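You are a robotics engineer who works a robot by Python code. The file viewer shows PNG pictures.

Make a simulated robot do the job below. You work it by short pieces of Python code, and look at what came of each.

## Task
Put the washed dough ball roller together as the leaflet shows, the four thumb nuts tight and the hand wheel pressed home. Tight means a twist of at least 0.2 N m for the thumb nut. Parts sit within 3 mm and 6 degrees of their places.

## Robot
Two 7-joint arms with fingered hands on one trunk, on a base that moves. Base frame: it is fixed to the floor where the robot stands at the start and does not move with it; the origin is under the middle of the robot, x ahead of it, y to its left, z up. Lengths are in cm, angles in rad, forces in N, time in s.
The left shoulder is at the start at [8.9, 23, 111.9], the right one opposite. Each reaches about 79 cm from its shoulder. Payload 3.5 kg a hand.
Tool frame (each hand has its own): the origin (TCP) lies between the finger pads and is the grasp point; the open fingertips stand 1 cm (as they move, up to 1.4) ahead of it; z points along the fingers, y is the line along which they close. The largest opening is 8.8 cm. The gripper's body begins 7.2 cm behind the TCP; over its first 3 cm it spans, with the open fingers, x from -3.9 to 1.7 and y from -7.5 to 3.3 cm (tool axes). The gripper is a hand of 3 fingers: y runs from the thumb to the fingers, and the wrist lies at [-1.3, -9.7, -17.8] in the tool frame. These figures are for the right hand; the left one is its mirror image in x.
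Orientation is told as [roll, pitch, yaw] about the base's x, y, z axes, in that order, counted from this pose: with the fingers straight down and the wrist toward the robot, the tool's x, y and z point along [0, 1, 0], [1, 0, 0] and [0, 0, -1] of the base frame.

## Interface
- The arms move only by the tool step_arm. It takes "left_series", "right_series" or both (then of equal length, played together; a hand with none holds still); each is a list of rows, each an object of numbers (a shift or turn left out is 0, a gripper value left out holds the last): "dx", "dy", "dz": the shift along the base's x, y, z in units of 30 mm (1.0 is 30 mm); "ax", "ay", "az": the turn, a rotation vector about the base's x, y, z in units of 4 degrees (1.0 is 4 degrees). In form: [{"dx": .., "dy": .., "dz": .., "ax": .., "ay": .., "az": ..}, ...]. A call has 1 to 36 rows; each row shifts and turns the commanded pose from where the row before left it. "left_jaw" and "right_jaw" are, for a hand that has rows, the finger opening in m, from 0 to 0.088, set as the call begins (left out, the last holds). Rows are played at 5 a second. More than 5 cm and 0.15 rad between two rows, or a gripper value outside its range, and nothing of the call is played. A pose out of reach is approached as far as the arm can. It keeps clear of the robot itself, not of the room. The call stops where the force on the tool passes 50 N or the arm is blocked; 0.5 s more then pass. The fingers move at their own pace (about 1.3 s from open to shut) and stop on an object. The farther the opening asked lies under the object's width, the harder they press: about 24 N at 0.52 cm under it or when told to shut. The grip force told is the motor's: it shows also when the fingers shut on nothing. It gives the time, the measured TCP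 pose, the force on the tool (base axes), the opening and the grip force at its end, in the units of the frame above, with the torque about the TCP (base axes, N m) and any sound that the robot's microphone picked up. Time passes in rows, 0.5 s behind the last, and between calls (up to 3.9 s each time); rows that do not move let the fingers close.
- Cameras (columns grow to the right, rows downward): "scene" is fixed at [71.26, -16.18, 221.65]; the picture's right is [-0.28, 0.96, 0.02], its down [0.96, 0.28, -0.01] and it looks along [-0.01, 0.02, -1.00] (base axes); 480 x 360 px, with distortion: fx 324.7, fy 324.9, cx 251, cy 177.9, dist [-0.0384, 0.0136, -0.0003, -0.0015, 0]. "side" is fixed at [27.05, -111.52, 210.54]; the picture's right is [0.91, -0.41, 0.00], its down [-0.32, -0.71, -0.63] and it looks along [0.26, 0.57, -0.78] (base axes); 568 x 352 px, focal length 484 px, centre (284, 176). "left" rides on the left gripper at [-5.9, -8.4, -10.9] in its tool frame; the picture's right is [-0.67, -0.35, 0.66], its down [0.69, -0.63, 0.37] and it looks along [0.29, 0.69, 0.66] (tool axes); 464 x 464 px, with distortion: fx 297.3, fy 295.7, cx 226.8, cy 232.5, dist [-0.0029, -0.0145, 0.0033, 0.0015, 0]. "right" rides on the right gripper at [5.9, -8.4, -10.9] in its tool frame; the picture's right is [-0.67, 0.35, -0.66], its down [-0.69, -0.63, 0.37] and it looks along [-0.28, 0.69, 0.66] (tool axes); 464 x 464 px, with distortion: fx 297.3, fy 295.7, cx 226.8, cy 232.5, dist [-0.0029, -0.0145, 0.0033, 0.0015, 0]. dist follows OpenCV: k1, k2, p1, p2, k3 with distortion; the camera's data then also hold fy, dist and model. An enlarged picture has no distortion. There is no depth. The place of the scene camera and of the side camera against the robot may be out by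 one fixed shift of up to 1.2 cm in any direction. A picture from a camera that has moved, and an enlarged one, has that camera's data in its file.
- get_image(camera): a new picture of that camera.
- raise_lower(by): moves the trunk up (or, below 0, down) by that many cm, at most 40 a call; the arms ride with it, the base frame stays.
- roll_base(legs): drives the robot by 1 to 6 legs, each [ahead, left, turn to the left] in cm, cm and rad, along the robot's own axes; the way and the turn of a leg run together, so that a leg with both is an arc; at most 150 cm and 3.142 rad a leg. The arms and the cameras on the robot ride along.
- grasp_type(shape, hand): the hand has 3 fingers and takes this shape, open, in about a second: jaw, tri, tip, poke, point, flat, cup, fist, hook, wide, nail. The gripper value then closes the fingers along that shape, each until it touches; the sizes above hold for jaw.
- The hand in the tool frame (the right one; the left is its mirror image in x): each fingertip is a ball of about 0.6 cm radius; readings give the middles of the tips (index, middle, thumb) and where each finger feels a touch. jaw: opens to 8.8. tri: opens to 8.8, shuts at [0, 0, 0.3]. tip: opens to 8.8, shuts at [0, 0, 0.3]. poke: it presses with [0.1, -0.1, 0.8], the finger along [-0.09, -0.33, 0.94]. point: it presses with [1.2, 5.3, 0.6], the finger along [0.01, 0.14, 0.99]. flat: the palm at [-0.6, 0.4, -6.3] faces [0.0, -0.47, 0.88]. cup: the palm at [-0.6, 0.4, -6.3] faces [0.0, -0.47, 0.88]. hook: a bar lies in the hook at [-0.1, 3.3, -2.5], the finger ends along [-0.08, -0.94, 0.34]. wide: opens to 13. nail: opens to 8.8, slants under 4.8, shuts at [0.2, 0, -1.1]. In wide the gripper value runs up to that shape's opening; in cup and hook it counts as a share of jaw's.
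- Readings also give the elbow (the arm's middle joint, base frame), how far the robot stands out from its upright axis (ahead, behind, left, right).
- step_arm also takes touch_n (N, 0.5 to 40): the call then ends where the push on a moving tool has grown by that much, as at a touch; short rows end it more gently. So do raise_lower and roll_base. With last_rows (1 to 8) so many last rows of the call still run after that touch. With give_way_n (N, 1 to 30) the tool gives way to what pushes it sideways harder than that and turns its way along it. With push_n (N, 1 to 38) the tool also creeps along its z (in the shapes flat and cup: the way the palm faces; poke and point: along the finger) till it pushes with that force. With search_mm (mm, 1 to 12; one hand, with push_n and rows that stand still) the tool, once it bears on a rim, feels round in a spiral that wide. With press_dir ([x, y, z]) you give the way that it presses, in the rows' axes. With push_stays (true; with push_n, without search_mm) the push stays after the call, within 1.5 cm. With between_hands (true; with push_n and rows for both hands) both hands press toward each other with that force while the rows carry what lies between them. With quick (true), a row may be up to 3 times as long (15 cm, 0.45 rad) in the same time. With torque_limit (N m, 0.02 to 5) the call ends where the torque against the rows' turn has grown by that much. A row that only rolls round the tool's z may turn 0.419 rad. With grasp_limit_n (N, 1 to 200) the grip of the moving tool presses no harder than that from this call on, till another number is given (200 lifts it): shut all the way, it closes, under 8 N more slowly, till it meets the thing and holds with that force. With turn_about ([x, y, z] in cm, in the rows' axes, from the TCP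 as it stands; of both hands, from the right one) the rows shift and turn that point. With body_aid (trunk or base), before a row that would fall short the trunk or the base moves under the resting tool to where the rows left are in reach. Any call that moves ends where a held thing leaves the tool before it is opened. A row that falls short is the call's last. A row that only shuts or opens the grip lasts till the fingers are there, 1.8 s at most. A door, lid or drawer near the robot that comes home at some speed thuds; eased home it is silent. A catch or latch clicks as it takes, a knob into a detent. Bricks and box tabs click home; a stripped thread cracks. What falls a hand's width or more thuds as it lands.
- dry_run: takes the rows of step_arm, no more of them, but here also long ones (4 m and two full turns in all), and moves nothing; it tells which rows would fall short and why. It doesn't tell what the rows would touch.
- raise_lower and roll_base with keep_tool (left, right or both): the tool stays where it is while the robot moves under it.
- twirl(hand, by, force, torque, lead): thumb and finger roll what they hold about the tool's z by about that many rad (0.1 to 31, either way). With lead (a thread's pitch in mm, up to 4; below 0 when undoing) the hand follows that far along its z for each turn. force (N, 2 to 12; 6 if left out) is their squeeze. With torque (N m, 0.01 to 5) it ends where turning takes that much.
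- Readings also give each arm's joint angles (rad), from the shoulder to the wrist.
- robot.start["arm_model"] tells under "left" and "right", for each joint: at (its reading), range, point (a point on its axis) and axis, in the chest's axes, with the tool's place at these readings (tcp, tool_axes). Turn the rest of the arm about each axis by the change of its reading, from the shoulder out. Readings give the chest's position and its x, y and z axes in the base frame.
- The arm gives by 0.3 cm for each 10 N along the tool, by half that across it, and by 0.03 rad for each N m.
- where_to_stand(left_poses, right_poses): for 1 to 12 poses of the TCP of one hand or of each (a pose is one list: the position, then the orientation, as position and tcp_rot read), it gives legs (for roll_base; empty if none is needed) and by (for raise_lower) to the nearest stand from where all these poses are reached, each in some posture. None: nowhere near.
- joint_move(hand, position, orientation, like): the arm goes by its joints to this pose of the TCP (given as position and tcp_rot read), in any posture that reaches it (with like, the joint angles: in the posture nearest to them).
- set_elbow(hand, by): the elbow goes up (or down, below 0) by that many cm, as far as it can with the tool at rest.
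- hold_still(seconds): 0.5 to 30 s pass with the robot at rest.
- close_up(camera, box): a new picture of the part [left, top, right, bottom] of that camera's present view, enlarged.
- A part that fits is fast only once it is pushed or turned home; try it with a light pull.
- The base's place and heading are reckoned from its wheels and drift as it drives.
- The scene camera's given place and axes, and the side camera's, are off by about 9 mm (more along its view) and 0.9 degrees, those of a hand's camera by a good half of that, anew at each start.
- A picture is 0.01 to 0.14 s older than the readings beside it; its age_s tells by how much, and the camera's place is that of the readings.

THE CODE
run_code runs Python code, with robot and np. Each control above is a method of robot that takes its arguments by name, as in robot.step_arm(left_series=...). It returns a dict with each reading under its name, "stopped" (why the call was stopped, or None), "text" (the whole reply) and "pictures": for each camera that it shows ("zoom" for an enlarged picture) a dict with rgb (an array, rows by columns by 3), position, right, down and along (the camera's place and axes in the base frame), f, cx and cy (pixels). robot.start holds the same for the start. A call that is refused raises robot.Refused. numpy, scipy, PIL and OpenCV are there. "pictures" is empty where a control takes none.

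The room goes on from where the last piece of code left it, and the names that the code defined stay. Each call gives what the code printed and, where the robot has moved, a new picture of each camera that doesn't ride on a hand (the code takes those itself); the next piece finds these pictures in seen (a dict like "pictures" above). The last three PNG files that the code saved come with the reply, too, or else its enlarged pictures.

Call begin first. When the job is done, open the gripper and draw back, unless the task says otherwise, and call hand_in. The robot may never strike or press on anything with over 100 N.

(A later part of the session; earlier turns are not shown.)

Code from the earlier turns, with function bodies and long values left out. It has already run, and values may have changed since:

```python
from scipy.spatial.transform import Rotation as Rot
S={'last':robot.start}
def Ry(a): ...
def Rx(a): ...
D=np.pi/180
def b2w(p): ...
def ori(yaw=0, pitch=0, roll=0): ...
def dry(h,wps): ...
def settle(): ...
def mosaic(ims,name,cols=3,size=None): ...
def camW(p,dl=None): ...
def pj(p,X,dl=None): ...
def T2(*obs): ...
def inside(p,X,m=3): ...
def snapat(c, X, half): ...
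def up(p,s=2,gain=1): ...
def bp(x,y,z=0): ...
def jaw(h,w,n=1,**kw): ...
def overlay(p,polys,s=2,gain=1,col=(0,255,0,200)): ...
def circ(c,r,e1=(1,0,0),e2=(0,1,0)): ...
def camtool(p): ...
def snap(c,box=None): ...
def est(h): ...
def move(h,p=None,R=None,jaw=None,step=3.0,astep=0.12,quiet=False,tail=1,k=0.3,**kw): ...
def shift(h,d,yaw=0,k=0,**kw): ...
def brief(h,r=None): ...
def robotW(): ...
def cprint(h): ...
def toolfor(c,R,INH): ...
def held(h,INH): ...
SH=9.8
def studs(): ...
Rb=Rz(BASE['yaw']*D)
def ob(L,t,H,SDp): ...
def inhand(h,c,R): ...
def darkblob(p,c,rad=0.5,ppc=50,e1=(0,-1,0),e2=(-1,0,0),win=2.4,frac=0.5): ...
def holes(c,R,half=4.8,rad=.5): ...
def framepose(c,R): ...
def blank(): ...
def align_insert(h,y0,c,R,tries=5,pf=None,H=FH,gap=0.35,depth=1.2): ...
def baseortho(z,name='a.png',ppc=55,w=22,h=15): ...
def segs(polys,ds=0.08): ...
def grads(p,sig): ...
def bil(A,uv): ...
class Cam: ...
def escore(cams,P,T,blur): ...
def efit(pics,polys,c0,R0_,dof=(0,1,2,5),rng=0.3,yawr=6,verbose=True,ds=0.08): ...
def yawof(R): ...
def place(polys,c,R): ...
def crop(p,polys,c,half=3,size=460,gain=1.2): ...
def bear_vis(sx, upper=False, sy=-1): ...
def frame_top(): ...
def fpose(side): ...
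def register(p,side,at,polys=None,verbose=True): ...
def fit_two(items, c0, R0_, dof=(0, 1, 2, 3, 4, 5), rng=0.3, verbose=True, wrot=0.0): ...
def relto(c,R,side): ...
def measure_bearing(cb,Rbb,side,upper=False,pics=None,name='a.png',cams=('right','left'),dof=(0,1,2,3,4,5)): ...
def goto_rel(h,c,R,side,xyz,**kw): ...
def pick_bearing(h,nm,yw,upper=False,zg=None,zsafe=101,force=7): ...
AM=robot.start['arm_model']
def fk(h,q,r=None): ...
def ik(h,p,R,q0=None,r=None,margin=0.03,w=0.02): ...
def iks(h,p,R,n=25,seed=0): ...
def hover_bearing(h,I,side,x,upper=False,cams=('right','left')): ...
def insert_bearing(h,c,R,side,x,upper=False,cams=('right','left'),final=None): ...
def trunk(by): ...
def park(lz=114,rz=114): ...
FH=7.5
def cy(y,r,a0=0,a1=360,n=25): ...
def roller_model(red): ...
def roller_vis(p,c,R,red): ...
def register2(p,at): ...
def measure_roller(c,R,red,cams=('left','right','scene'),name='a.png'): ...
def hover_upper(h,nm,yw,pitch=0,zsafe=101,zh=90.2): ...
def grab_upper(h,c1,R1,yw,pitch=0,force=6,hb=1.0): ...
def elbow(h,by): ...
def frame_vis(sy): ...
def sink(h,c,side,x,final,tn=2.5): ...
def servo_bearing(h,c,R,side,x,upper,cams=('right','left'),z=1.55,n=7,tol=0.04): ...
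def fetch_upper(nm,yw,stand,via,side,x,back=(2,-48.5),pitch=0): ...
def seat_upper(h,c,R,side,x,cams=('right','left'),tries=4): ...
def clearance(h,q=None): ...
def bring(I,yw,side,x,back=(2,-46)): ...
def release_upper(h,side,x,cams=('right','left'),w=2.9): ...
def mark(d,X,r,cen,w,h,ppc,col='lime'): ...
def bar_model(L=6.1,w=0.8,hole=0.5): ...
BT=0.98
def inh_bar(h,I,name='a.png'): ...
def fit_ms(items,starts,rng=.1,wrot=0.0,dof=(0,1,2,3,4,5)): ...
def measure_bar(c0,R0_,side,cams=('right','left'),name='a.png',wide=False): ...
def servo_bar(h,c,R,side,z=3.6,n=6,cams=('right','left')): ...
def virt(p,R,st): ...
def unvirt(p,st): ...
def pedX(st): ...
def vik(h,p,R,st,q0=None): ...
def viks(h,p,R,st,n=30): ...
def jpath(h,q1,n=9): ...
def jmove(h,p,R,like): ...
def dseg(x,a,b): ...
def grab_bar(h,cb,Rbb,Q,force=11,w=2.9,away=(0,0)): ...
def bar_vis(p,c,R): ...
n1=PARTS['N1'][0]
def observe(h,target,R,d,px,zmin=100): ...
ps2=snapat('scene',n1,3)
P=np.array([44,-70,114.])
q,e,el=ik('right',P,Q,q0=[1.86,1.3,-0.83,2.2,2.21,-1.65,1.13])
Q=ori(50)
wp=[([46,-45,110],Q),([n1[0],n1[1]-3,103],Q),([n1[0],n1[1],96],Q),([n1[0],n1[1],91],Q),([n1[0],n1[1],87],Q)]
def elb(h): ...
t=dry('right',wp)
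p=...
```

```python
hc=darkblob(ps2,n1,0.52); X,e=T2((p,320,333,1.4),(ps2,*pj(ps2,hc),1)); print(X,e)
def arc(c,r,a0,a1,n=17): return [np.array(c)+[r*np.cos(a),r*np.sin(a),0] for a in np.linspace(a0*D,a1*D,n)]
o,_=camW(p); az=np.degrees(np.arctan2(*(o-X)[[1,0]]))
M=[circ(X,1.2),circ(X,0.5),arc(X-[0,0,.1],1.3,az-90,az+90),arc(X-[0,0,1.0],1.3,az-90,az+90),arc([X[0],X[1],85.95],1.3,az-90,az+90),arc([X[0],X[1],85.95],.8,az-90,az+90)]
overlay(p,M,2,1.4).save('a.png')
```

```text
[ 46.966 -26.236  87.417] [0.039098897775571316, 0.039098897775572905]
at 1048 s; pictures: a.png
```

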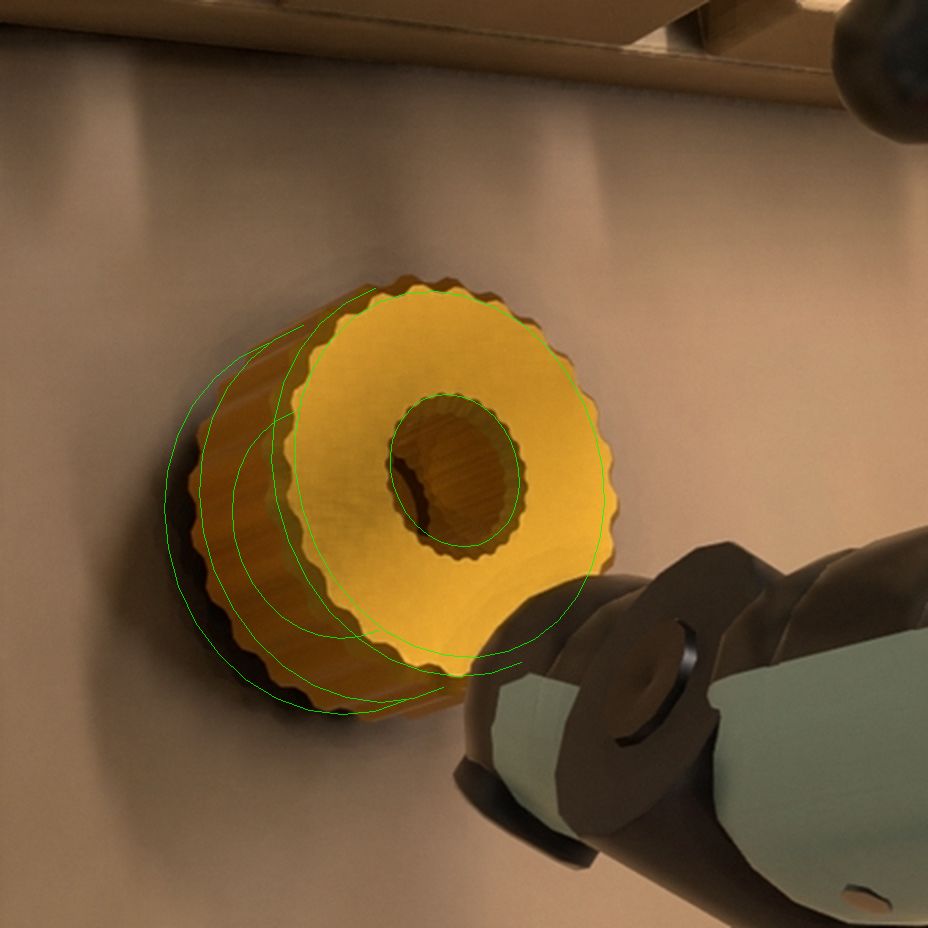

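```python
NH=1.46
def nut_vis(p,c,R):
    v=R.T@(camW(p)[0]-c); az=np.degrees(np.arctan2(v[1],v[0])); M=[circ((0,0,0),1.25),circ((0,0,0),0.53)]
    if np.hypot(v[0],v[1])>0.3*abs(v[2]):
        M.append(arc((0,0,-1.08),1.34,az-80,az+80))
        for s in(-1,1): a=(az+s*88)*D; M.append([(1.35*np.cos(a),1.35*np.sin(a),z) for z in(-.15,-1.0)])
    return M
def hover_fit(h,c):
    p=snapat(h,c,3); c=np.array([c[0],c[1],87.42]); c1,_=fit_two([(p,nut_vis(p,c,np.eye(3)))],c,np.eye(3),dof=(0,1),rng=.5)
    S['img']=crop(p,place(nut_vis(p,c1,np.eye(3)),c1,np.eye(3)),c1,2.6,600,1.3)
    P,_=camtool(p); return c1+(est(h)[0]-P)*[.5,.5,0]
def grab_nut(h,c1,Q,force=6,lift=(0,0,3)):
    move(h,[c1[0],c1[1],88.6],Q,jaw=3.7,step=0.7,quiet=True,touch_n=2.5); settle()
    if S['last']['stopped']: cprint(h); return None
    c2=hover_fit(h,c1); print('refit',c2-c1)
    move(h,[c2[0],c2[1],87.2],Q,step=0.3,quiet=True,touch_n=2.5,k=0)
    if S['last']['stopped']: cprint(h); return None
    jaw(h,0,grasp_limit_n=force); settle(); cprint(h); brief(h)
    P,Q2=est(h); I=(Q2.T@np.array([0,0,87.42-P[2]]),Q2.T)
    shift(h,[0,0,1.],step=0.4,quiet=True); shift(h,np.array(lift)-[0,0,1],step=0.7,quiet=True); settle(); cprint(h)
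    p2=snapat(h,est(h)[0],3); P,Q2=camtool(p2); c0,R0_=P+Q2@I[0],Q2@I[1]
    c3,R3=fit_two([(p2,nut_vis(p2,c0,R0_))],c0,R0_,dof=(0,1),rng=.4)
    I=(Q2.T@(c3-P),Q2.T@R3); print('in hand',I[0])
    mosaic([S['img'],crop(p2,place(nut_vis(p2,c3,R3),c3,R3),c3,2.6,600,1.3)],'a.png')
    return I
c1=hover_fit('right',n1); print(c1)
INH=grab_nut('right',c1,Q); brief('right')
```

```text
fit shift [-0.01 -0.04  0.  ] rot [0. 0. 0.] score 0.73
[ 46.933 -26.295  87.42 ]
fit shift [-0.    0.02  0.  ] rot [0. 0. 0.] score 0.63
refit [-0.05  -0.024  0.   ]
right touch [[0.15, 1.4, 0.32], None, [0.09, -1.29, 0.27]] tips [[-0.04, 1.83, 0.29], [-0.7, -0.29, -4.64], [-0.03, -1.86, 0.24]]
right p [ 47.04 -26.3   87.1 ] rpy [-0.2  0.1 50. ] F [-0.3 -0.  -0.1] T [0.02 0.   0.01] w 2.56 g 2.5 elb [ 41. -62. 116.] | stop: None stops so far: 1
right touch [[0.18, 1.4, 0.39], None, [0.0, -1.28, 0.26]] tips [[-0.04, 1.83, 0.29], [-0.7, -0.29, -4.64], [-0.03, -1.86, 0.24]]
fit shift [0.11 0.17 0.  ] rot [0. 0. 0.] score 0.52
in hand [ 0.028  0.202 -0.22 ]
right p [ 46.87 -26.23  90.2 ] rpy [-0.2  0.1 50. ] F [-0.4 -0.1 -0.3] T [ 0.01 -0.01  0.02] w 2.56 g 2.9 elb [ 40. -62. 118.] | stop: None stops so far: 1
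at 1056 s; pictures: scene, side, a.png
```

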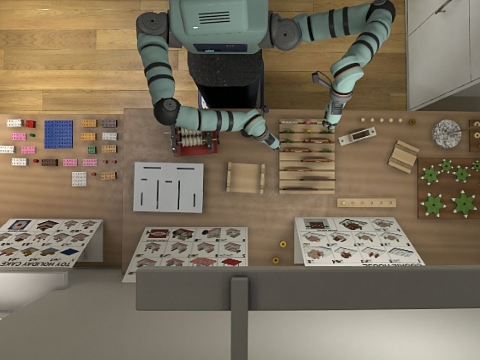

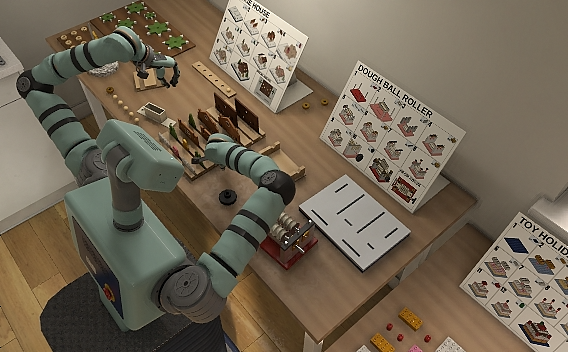

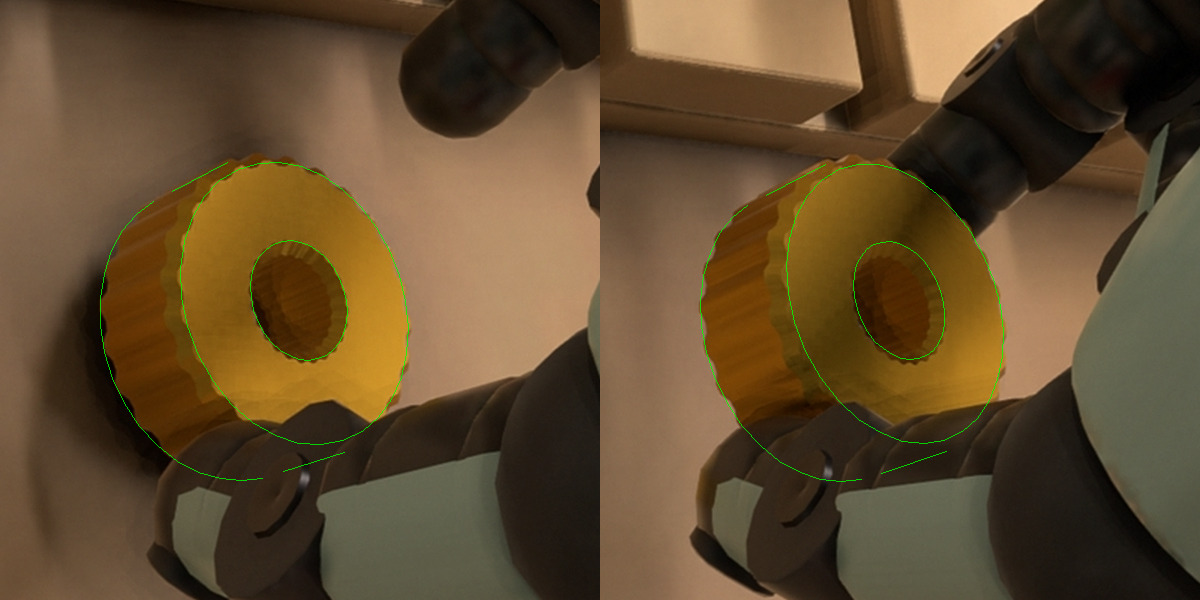

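```python
jaw('right',0,n=3,grasp_limit_n=7); settle(); brief('right'); cprint('right')
shift('right',[0,-1,9],step=1.5,quiet=True); move('right',[48,-45,107],ori(70),step=2); move('right',[49,-64,106],ori(95.1),step=2); print(S['last']['right_joint angles'])
STUD={(sx,sy):bp(4.79*sx,6.81*sy,SH) for sx in(-1,1) for sy in(-1,1)}
print(observe('left',STUD[1,-1],ori(-35,-10),33,(330,190))); settle()
ps=snapat('scene',bp(0,0,9),9); pl=snapat('left',bp(0,-6.8,9),8); pr=snapat('right',bp(0,-6.8,9),8)
def barpose(side): return BARP.get(side) or (bp(0,6.81*side,FH+BT),Rb)
BARP={}
def top_vis(p,side):
    c,R=barpose(side); return place(bar_vis(p,c,R),c,R)[:1]+place(bar_vis(p,c,R),c,R)[3:]+[circ(STUD[s,side],0.29) for s in(-1,1)]
mosaic([overlay(ps,top_vis(ps,1)+top_vis(ps,-1),2,1.3),overlay(pl,top_vis(pl,-1),2,1.4),overlay(pr,top_vis(pr,-1),2,1.4)],'a.png',2)
```

```text
right p [ 46.87 -26.23  90.2 ] rpy [-0.2  0.1 50. ] F [-0.4 -0.2 -0.6] T [ 0.01  0.02 -0.02] w 2.37 g 3.5 elb [ 40. -62. 118.] | stop: None stops so far: 1
right touch [[0.06, 1.39, 0.26], None, [0.19, -1.34, 0.26]] tips [[-0.04, 1.83, 0.29], [-0.75, -0.34, -4.49], [0.0, -1.82, 0.27]]
right p [ 47.99 -45.22 106.99] rpy [-0.2  0.2 70.1] F [-0.4 -0.5 -0.8] T [-0.03  0.05 -0.01] w 2.42 g 2.4 elb [ 36. -82. 122.] | stop: None stops so far: 1
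right p [ 48.95 -63.88 105.98] rpy [ 0.1 -0.1 95. ] F [ 0.2  1.3 -1.4] T [ 0.    0.04 -0.01] w 2.46 g 3.1 elb [ 30. -92. 118.] | stop: None stops so far: 1
[1.696, 1.372, -1.11, 1.772, 2.773, -1.567, -0.382]
True
at 1070 s; pictures: scene, side, a.png
```

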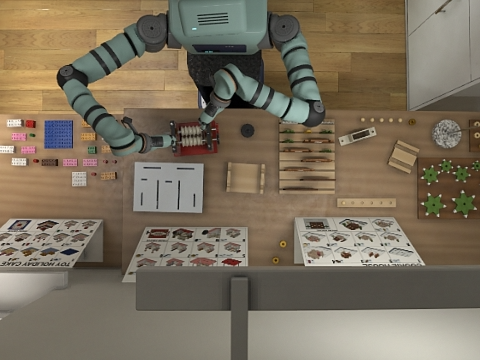

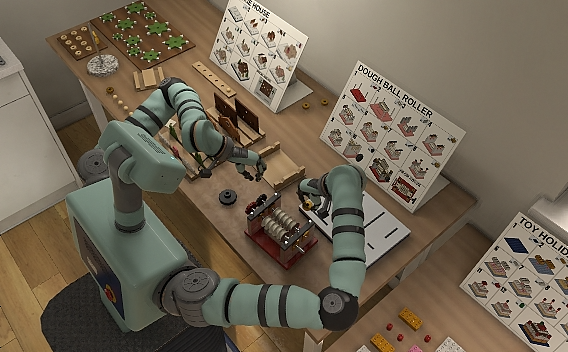

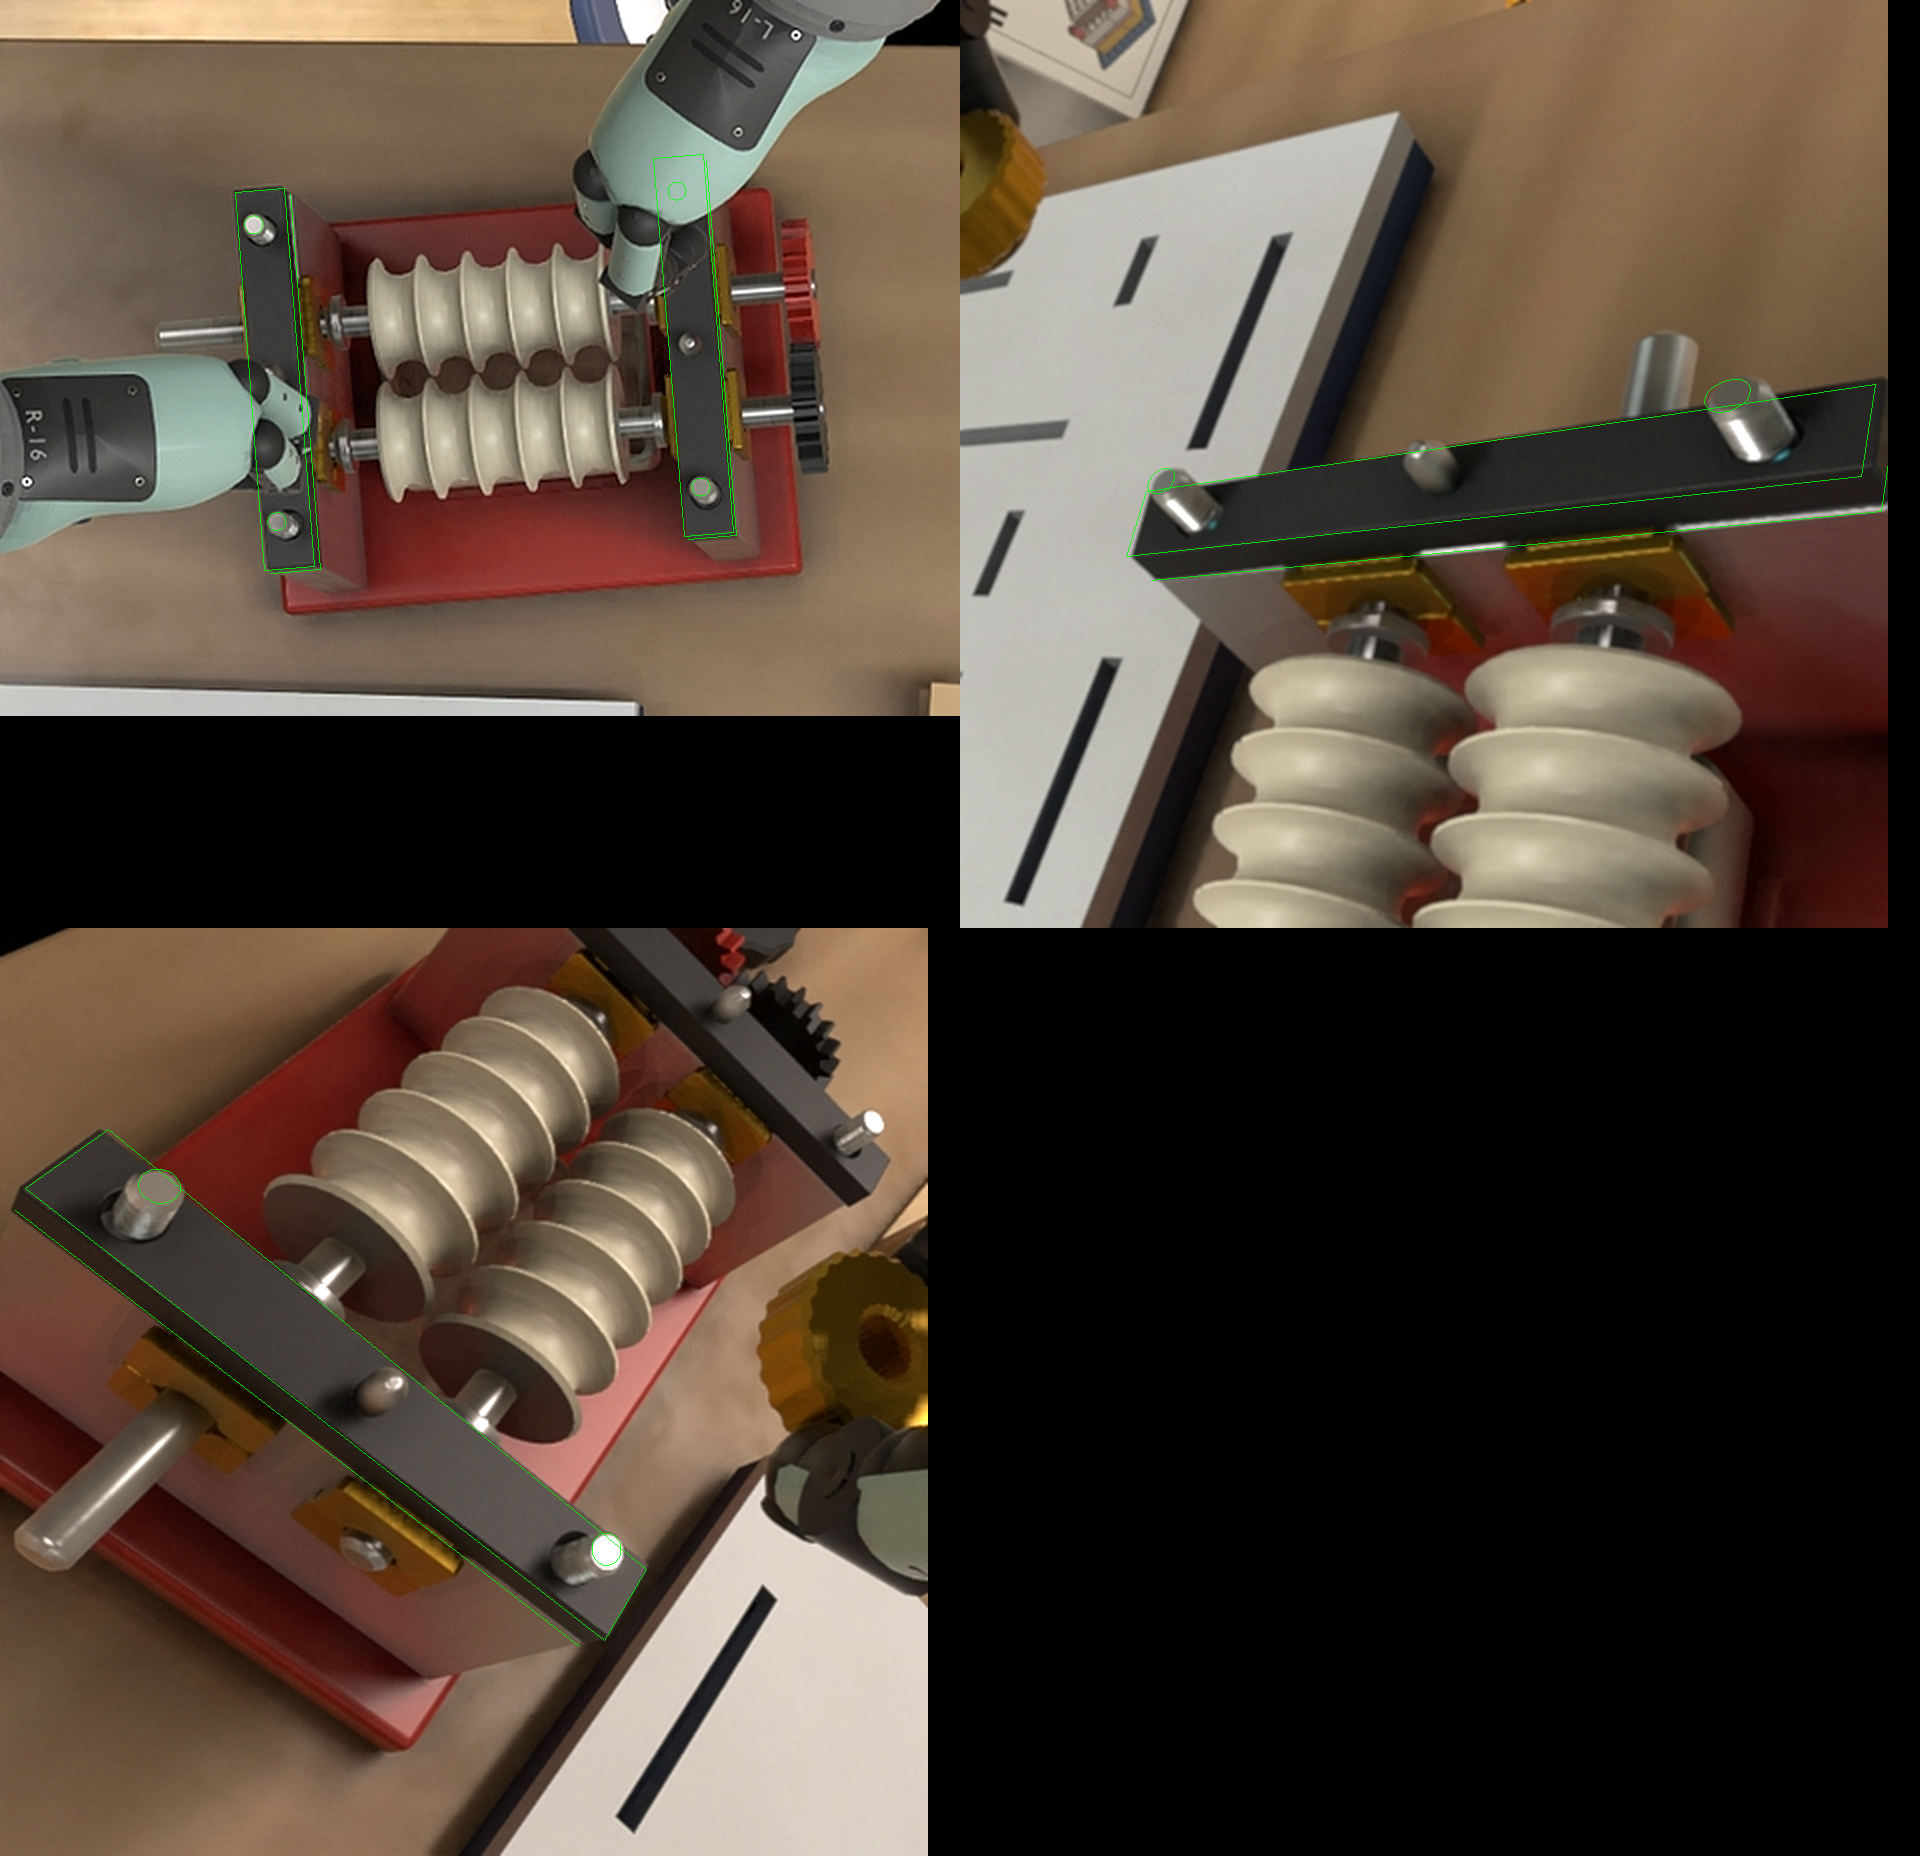

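```python
def reg_top(p,key,verbose=False):
    at=STUD[key]; W_=top_vis(p,key[1]); loc=[np.array(L)-at for L in W_]
    c1,_=efit([p],loc,at,np.eye(3),dof=(0,1),rng=0.3,verbose=False); d=c1-at; p['t']=p['t']-d; return d
def measure_nut(c0,R0_,key,cams=('right','left'),name='a.png',wide=False):
    at=STUD[key]; pics=[snapat(h,(c0+at)/2-Rb[:,0]*key[0]*1.0,4.5) for h in cams]; items=[]
    for p in pics:
        if p['cam'] in('left','right'): print('reg',p['cam'],np.round(reg_top(p,key),2),end=' ')
        items.append((p,nut_vis(p,c0,R0_)))
    g=np.arange(-.3,.31,.15) if wide else [-.12,0,.12]; ang=[-12,-6,0,6,12] if wide else [0]
    st=[(c0+[a,b,z],Rx(u*D)@Ry(v*D)@R0_) for a in g for b in g for z in g for u in ang for v in ang]
    c,R=fit_ms(items,st,dof=(0,1,2,3,4),wrot=0.3); bot=c-R[:,2]*NH
    print('bottom rel',np.round(Rb.T@(bot-at),2),'top rel',np.round(Rb.T@(c-at),2),'axis',np.round(np.degrees(Rb.T@R[:,2])[:2],1))
    mosaic([crop(p,place(M,c,R)+top_vis(p,key[1]),(c+at)/2-[0,0,.5],3.2,700,1.4) for p,M in items],name)
    return c,R
key=(1,-1); Q=ori(95.1); P=STUD[key]+[0,0,NH+1.0]-Q@INH[0]
move('right',P+[0,0,2],Q,step=1.5,quiet=True); move('right',P,Q,step=.7,touch_n=3); settle()
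c,R=held('right',INH); c,R=measure_nut(c,R,key,wide=True)
```

```text
right p [ 50.15 -64.22  99.35] rpy [ 0.1 -0.2 95. ] F [ 0.1 -0.2 -0.3] T [ 0.01 -0.01  0.  ] w 2.46 g 3.2 elb [ 30. -93. 115.] | stop: None stops so far: 1
reg right [0.25 0.18 0.  ] reg left [-0.12 -0.04  0.  ] score 0.46 [np.float64(0.26), np.float64(0.66)]
bottom rel [ 0.15 -0.4   0.72] top rel [ 0.06 -0.33  2.18] axis [-3.4  2.7]
at 1074 s; pictures: scene, side, a.png
```

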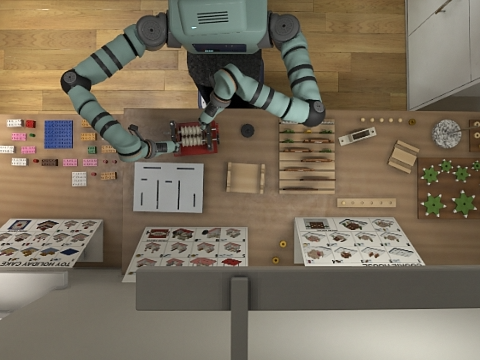

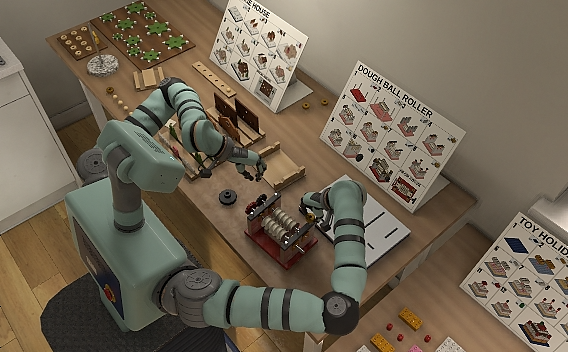

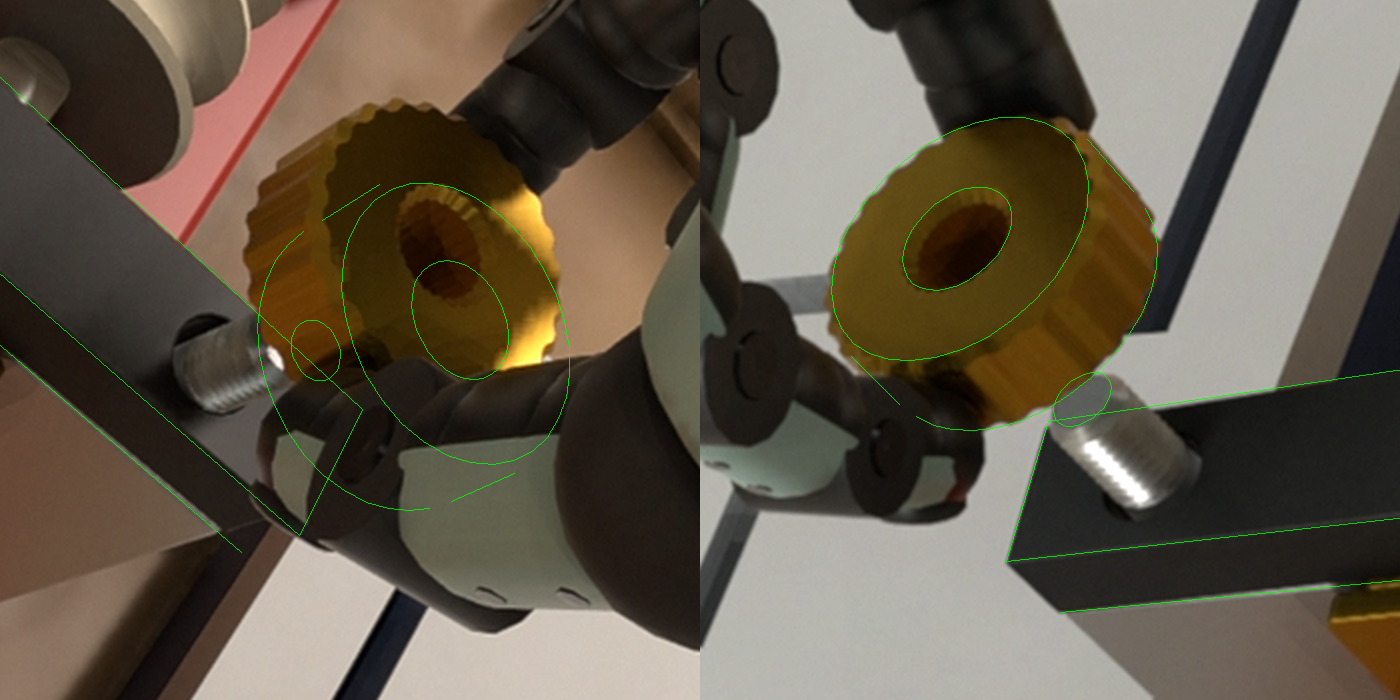

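```python
def top_vis(p,side):
    c,R=barpose(side); B=place(bar_vis(p,c,R),c,R)
    return B[:1]+B[3:]+[circ(STUD[s,side],0.29) for s in(-1,1) for _ in range(3) if (s,side) not in NUTON]+[circ(NUTON[s,side],r) for s in(-1,1) for r in(1.25,.53) if (s,side) in NUTON]
NUTON={}
def measure_nut(c0,R0_,key,cams=('right','left'),name='a.png',wide=False):
    at=STUD[key]; items=[]; ims=[]
    for h in cams:
        pw=snapat(h,bp(0,6.8*key[1],9.5),8.5); p=snapat(h,(c0+at)/2,3.5)
        if h in('left','right'):
            d=reg_top(pw,key); print('reg',h,np.round(d,2),end=' '); p['t']=p['t']-d
        items.append((p,nut_vis(p,c0,R0_))); ims.append(overlay(pw,top_vis(pw,key[1]),1,1.4))
    g=np.arange(-.45,.46,.15) if wide else [-.12,0,.12]; ang=[-8,0,8] if wide else [0]
    st=[(c0+[a,b,z],Rx(u*D)@Ry(v*D)@R0_) for a in g for b in g for z in g for u in ang for v in ang]
    c,R=fit_ms(items,st,dof=(0,1,2,3,4),wrot=0.3); bot=c-R[:,2]*NH
    print('bottom rel',np.round(Rb.T@(bot-at),2),'top rel',np.round(Rb.T@(c-at),2),'axis',np.round(np.degrees(Rb.T@R[:,2])[:2],1))
    mosaic([crop(p,place(M,c,R)+top_vis(p,key[1]),(c+at)/2-[0,0,.5],3.0,464,1.4) for p,M in items]+ims,name,4)
    return c,R
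c,R=held('right',INH); c,R=measure_nut(c,R,key,wide=True); print(inhand('right',c,R))
```

```text
reg right [0.1  0.12 0.  ] reg left [-0.12 -0.1   0.  ] score 0.47 [np.float64(0.3), np.float64(0.65)]
bottom rel [-0.1  -0.08  0.97] top rel [-0.16 -0.05  2.43] axis [-2.2  1.2]
(array([ 0.167,  0.113, -0.191]), array([[-0.766,  0.642,  0.039],
       [ 0.643,  0.766,  0.022],
       [-0.016,  0.042, -0.999]]))
at 1074 s; pictures: a.png
```

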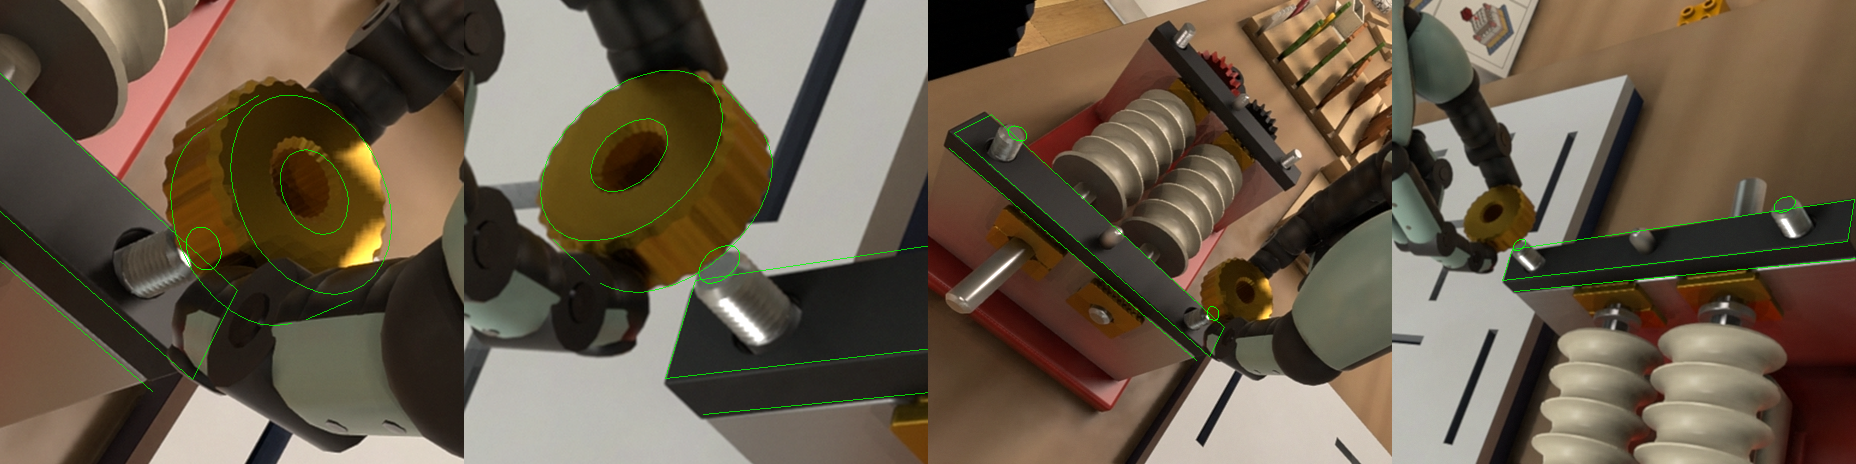

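```python
def stud_vis(p,key):
    X=STUD[key]; v=camW(p)[0]-X; az=np.arctan2(v[1],v[0]); M=[circ(X,0.29)]
    for s in(-1,1):
        a=az+s*np.pi/2; M.append([X+[.4*np.cos(a),.4*np.sin(a),z] for z in(-.15,-1.2)])
    return M
def reg_top(p,key,verbose=False,rng=.3):
    at=STUD[key]; W_=[]
    for k in STUD:
        if k[1]!=key[1] and np.linalg.norm(camW(p)[0]-STUD[k])>30: continue
        M=[circ(NUTON[k],r) for r in(1.25,.53)] if k in NUTON else stud_vis(p,k)
        W_+=[L for L in M if inside(p,np.array(L))]
    loc=[np.array(L)-at for L in W_]; p['M']=W_
    c1,_=efit([p],loc,at,np.eye(3),dof=(0,1),rng=rng,verbose=False,ds=0.04); d=c1-at; p['t']=p['t']-d; return d
def measure_nut(c0,R0_,key,cams=('right','left'),name='a.png',wide=False):
    at=STUD[key]; items=[]; ims=[]
    for h in cams:
        pw=snapat(h,bp(0,6.8*key[1],9.5),8.5); p=snapat(h,(c0+at)/2,3.5)
        if h in('left','right'):
            d=reg_top(pw,key); print('reg',h,np.round(d,2),end=' '); p['t']=p['t']-d
        items.append((p,nut_vis(p,c0,R0_))); ims.append(overlay(pw,pw.get('M',[]),1.5,1.4))
    g=np.arange(-.45,.46,.15) if wide else [-.12,0,.12]; ang=[-8,0,8] if wide else [0]
    st=[(c0+[a,b,z],Rx(u*D)@Ry(v*D)@R0_) for a in g for b in g for z in g for u in ang for v in ang]
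    c,R=fit_ms(items,st,dof=(0,1,2,3,4),wrot=0.3); bot=c-R[:,2]*NH
    print('bottom rel',np.round(Rb.T@(bot-at),2),'top rel',np.round(Rb.T@(c-at),2),'axis',np.round(np.degrees(Rb.T@R[:,2])[:2],1))
    mosaic([crop(p,place(M,c,R)+stud_vis(p,key),(c+at)/2-[0,0,.5],3.0,696,1.4) for p,M in items]+ims,name,2)
    return c,R
c,R=held('right',INH); c,R=measure_nut(c,R,key,wide=True); print(inhand('right',c,R))
```

```text
reg right [-0.03 -0.01  0.  ] reg left [-0.12 -0.02  0.  ] score 0.6 [np.float64(0.57), np.float64(0.63)]
bottom rel [-0.21 -0.03  1.11] top rel [-0.28 -0.01  2.57] axis [-2.5  1.1]
(array([ 0.286,  0.156, -0.332]), array([[-0.766,  0.642,  0.044],
       [ 0.643,  0.766,  0.02 ],
       [-0.021,  0.043, -0.999]]))
at 1074 s; pictures: a.png
```

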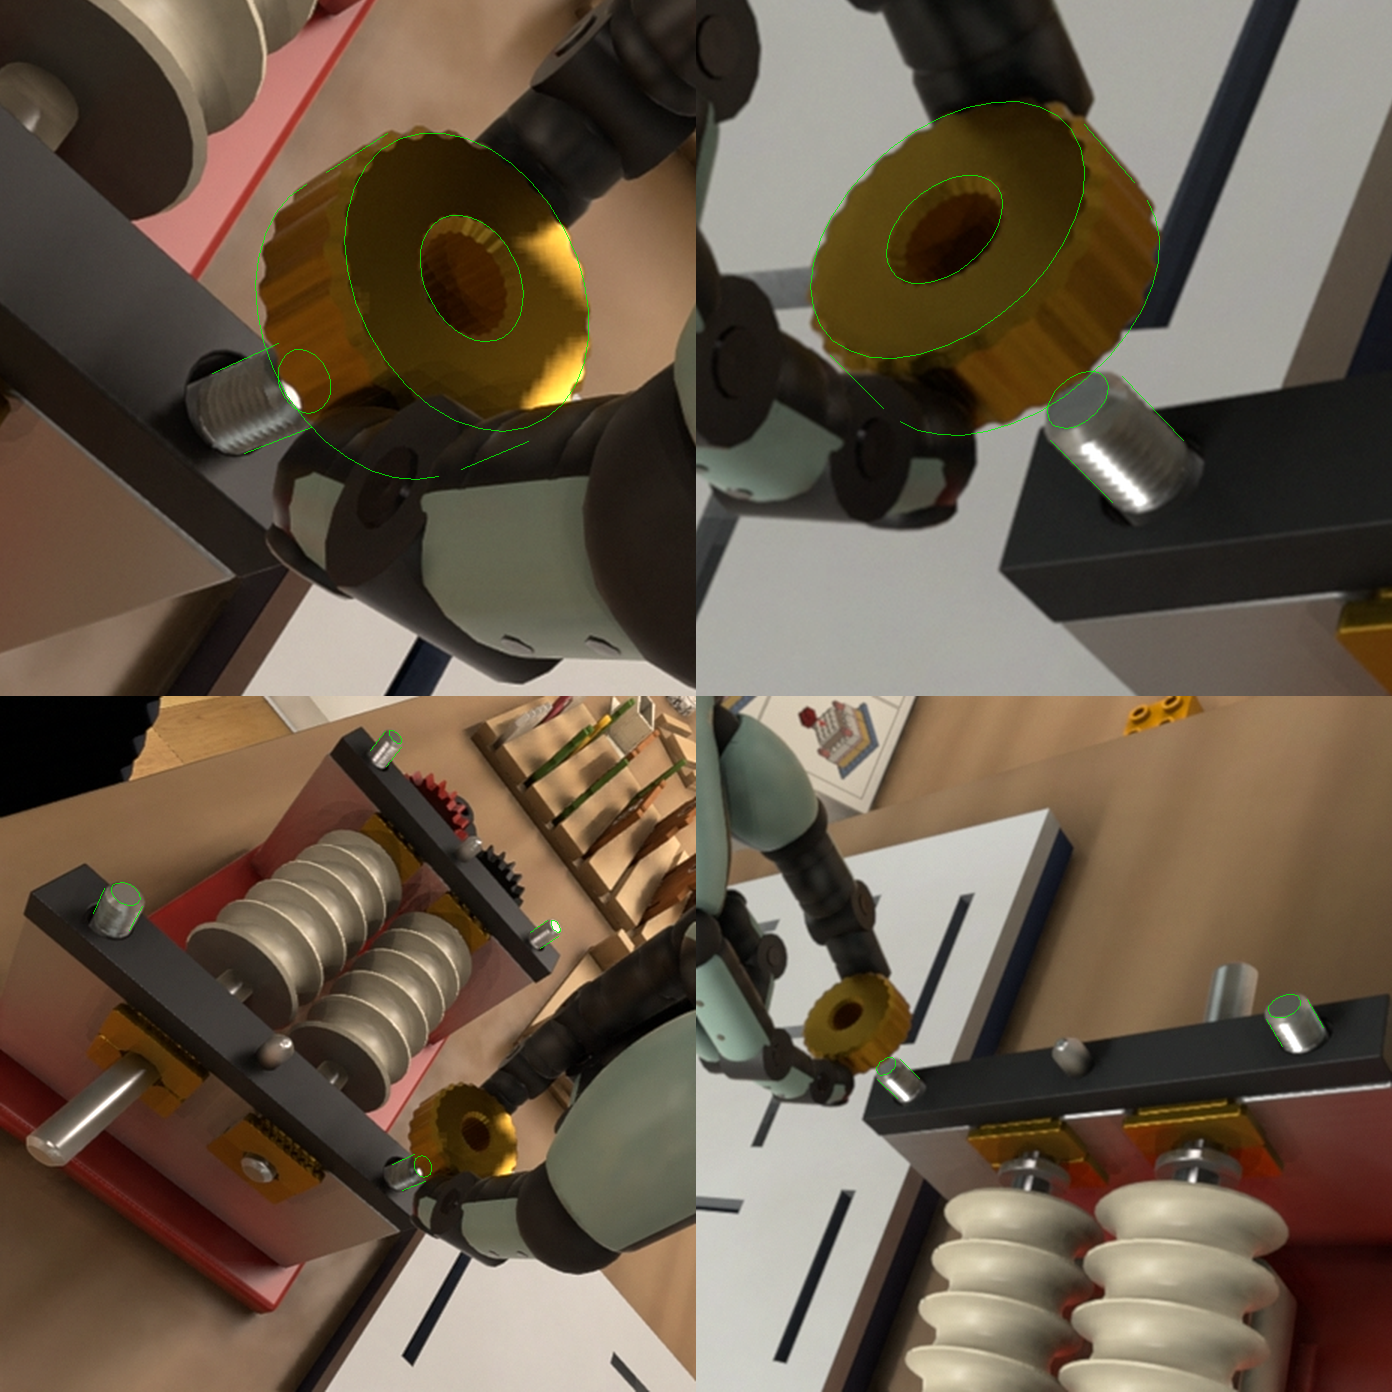

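```python
def servo_nut(h,c,R,key,gap=0.3,n=5,cams=('right','left')):
    at=STUD[key]
    for i in range(n):
        bot=c-R[:,2]*NH; e=at+[0,0,gap]-bot; tilt=np.degrees(np.arccos(R[2,2]))
        if np.hypot(e[0],e[1])<0.08 and abs(e[2])<0.2 and tilt<2.2: print('aligned',np.round(e,2),round(tilt,1)); return c,R,True
        ax=np.cross(R[:,2],[0,0,1]); Rn=Rot.from_rotvec(ax*(0.8 if tilt>1.5 else 0)).as_matrix()@R
        cn=bot+e*[.9,.9,1]+Rn[:,2]*NH
        P,Q=toolfor(cn,Rn,inhand(h,c,R)); move(h,P,Q,quiet=True,step=.3,k=0); settle()
        c,R=measure_nut(cn,Rn,key,cams=cams)
    return c,R,False
c,R,ok=servo_nut('right',c,R,key)
if ok:
    z0=est('right')[0][2]; r=shift('right',[0,0,-1.5],step=.1,touch_n=2,tail=0); dz=est('right')[0][2]-z0; print('dz',dz); settle(); cprint('right')
    c,R=measure_nut(c+[0,0,dz],R,key)
```

```text
reg right [ 0.02 -0.04  0.  ] reg left [-0.23  0.13  0.  ] score 0.59 [np.float64(0.56), np.float64(0.62)]
bottom rel [ 0.01 -0.1   0.4 ] top rel [-0.   -0.08  1.86] axis [-0.5  0.8]
reg right [-0.02  0.01  0.  ] reg left [-0.23  0.13  0.  ] score 0.6 [np.float64(0.58), np.float64(0.62)]
bottom rel [ 0.09 -0.09  0.26] top rel [ 0.07 -0.08  1.72] axis [-0.8  0.3]
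reg right [-0.07  0.01  0.  ] reg left [-0.22  0.13  0.  ] score 0.63 [np.float64(0.59), np.float64(0.67)]
bottom rel [0.04 0.   0.26] top rel [0.01 0.02 1.72] axis [-1.1  0.7]
aligned [-0.04 -0.01  0.04] 1.3
right p [ 50.33 -64.04  97.83] rpy [ 1.8 -0.9 95.1] F [ 1.2  0.3 -0.2] T [-0.02  0.03  0.02] w 2.39 g 3.2 elb [ 31. -92. 114.] | stop: stopped in row 9 (right hand): the force on the tool changed by as much as was asked stops so far: 1
dz -0.638026950651323
right touch [[0.17, 1.33, 0.23], None, [0.13, -1.32, 0.28]] tips [[-0.04, 1.68, 0.31], [-0.75, -0.34, -4.49], [0.13, -1.77, 0.21]]
reg right [ 0.03 -0.    0.  ] reg left [-0.1  -0.02  0.  ] score 0.57 [np.float64(0.53), np.float64(0.6)]
bottom rel [ 0.01  0.04 -0.58] top rel [0.03 0.04 0.88] axis [ 0.7 -0.1]
at 1080 s; pictures: scene, side, a.png
```

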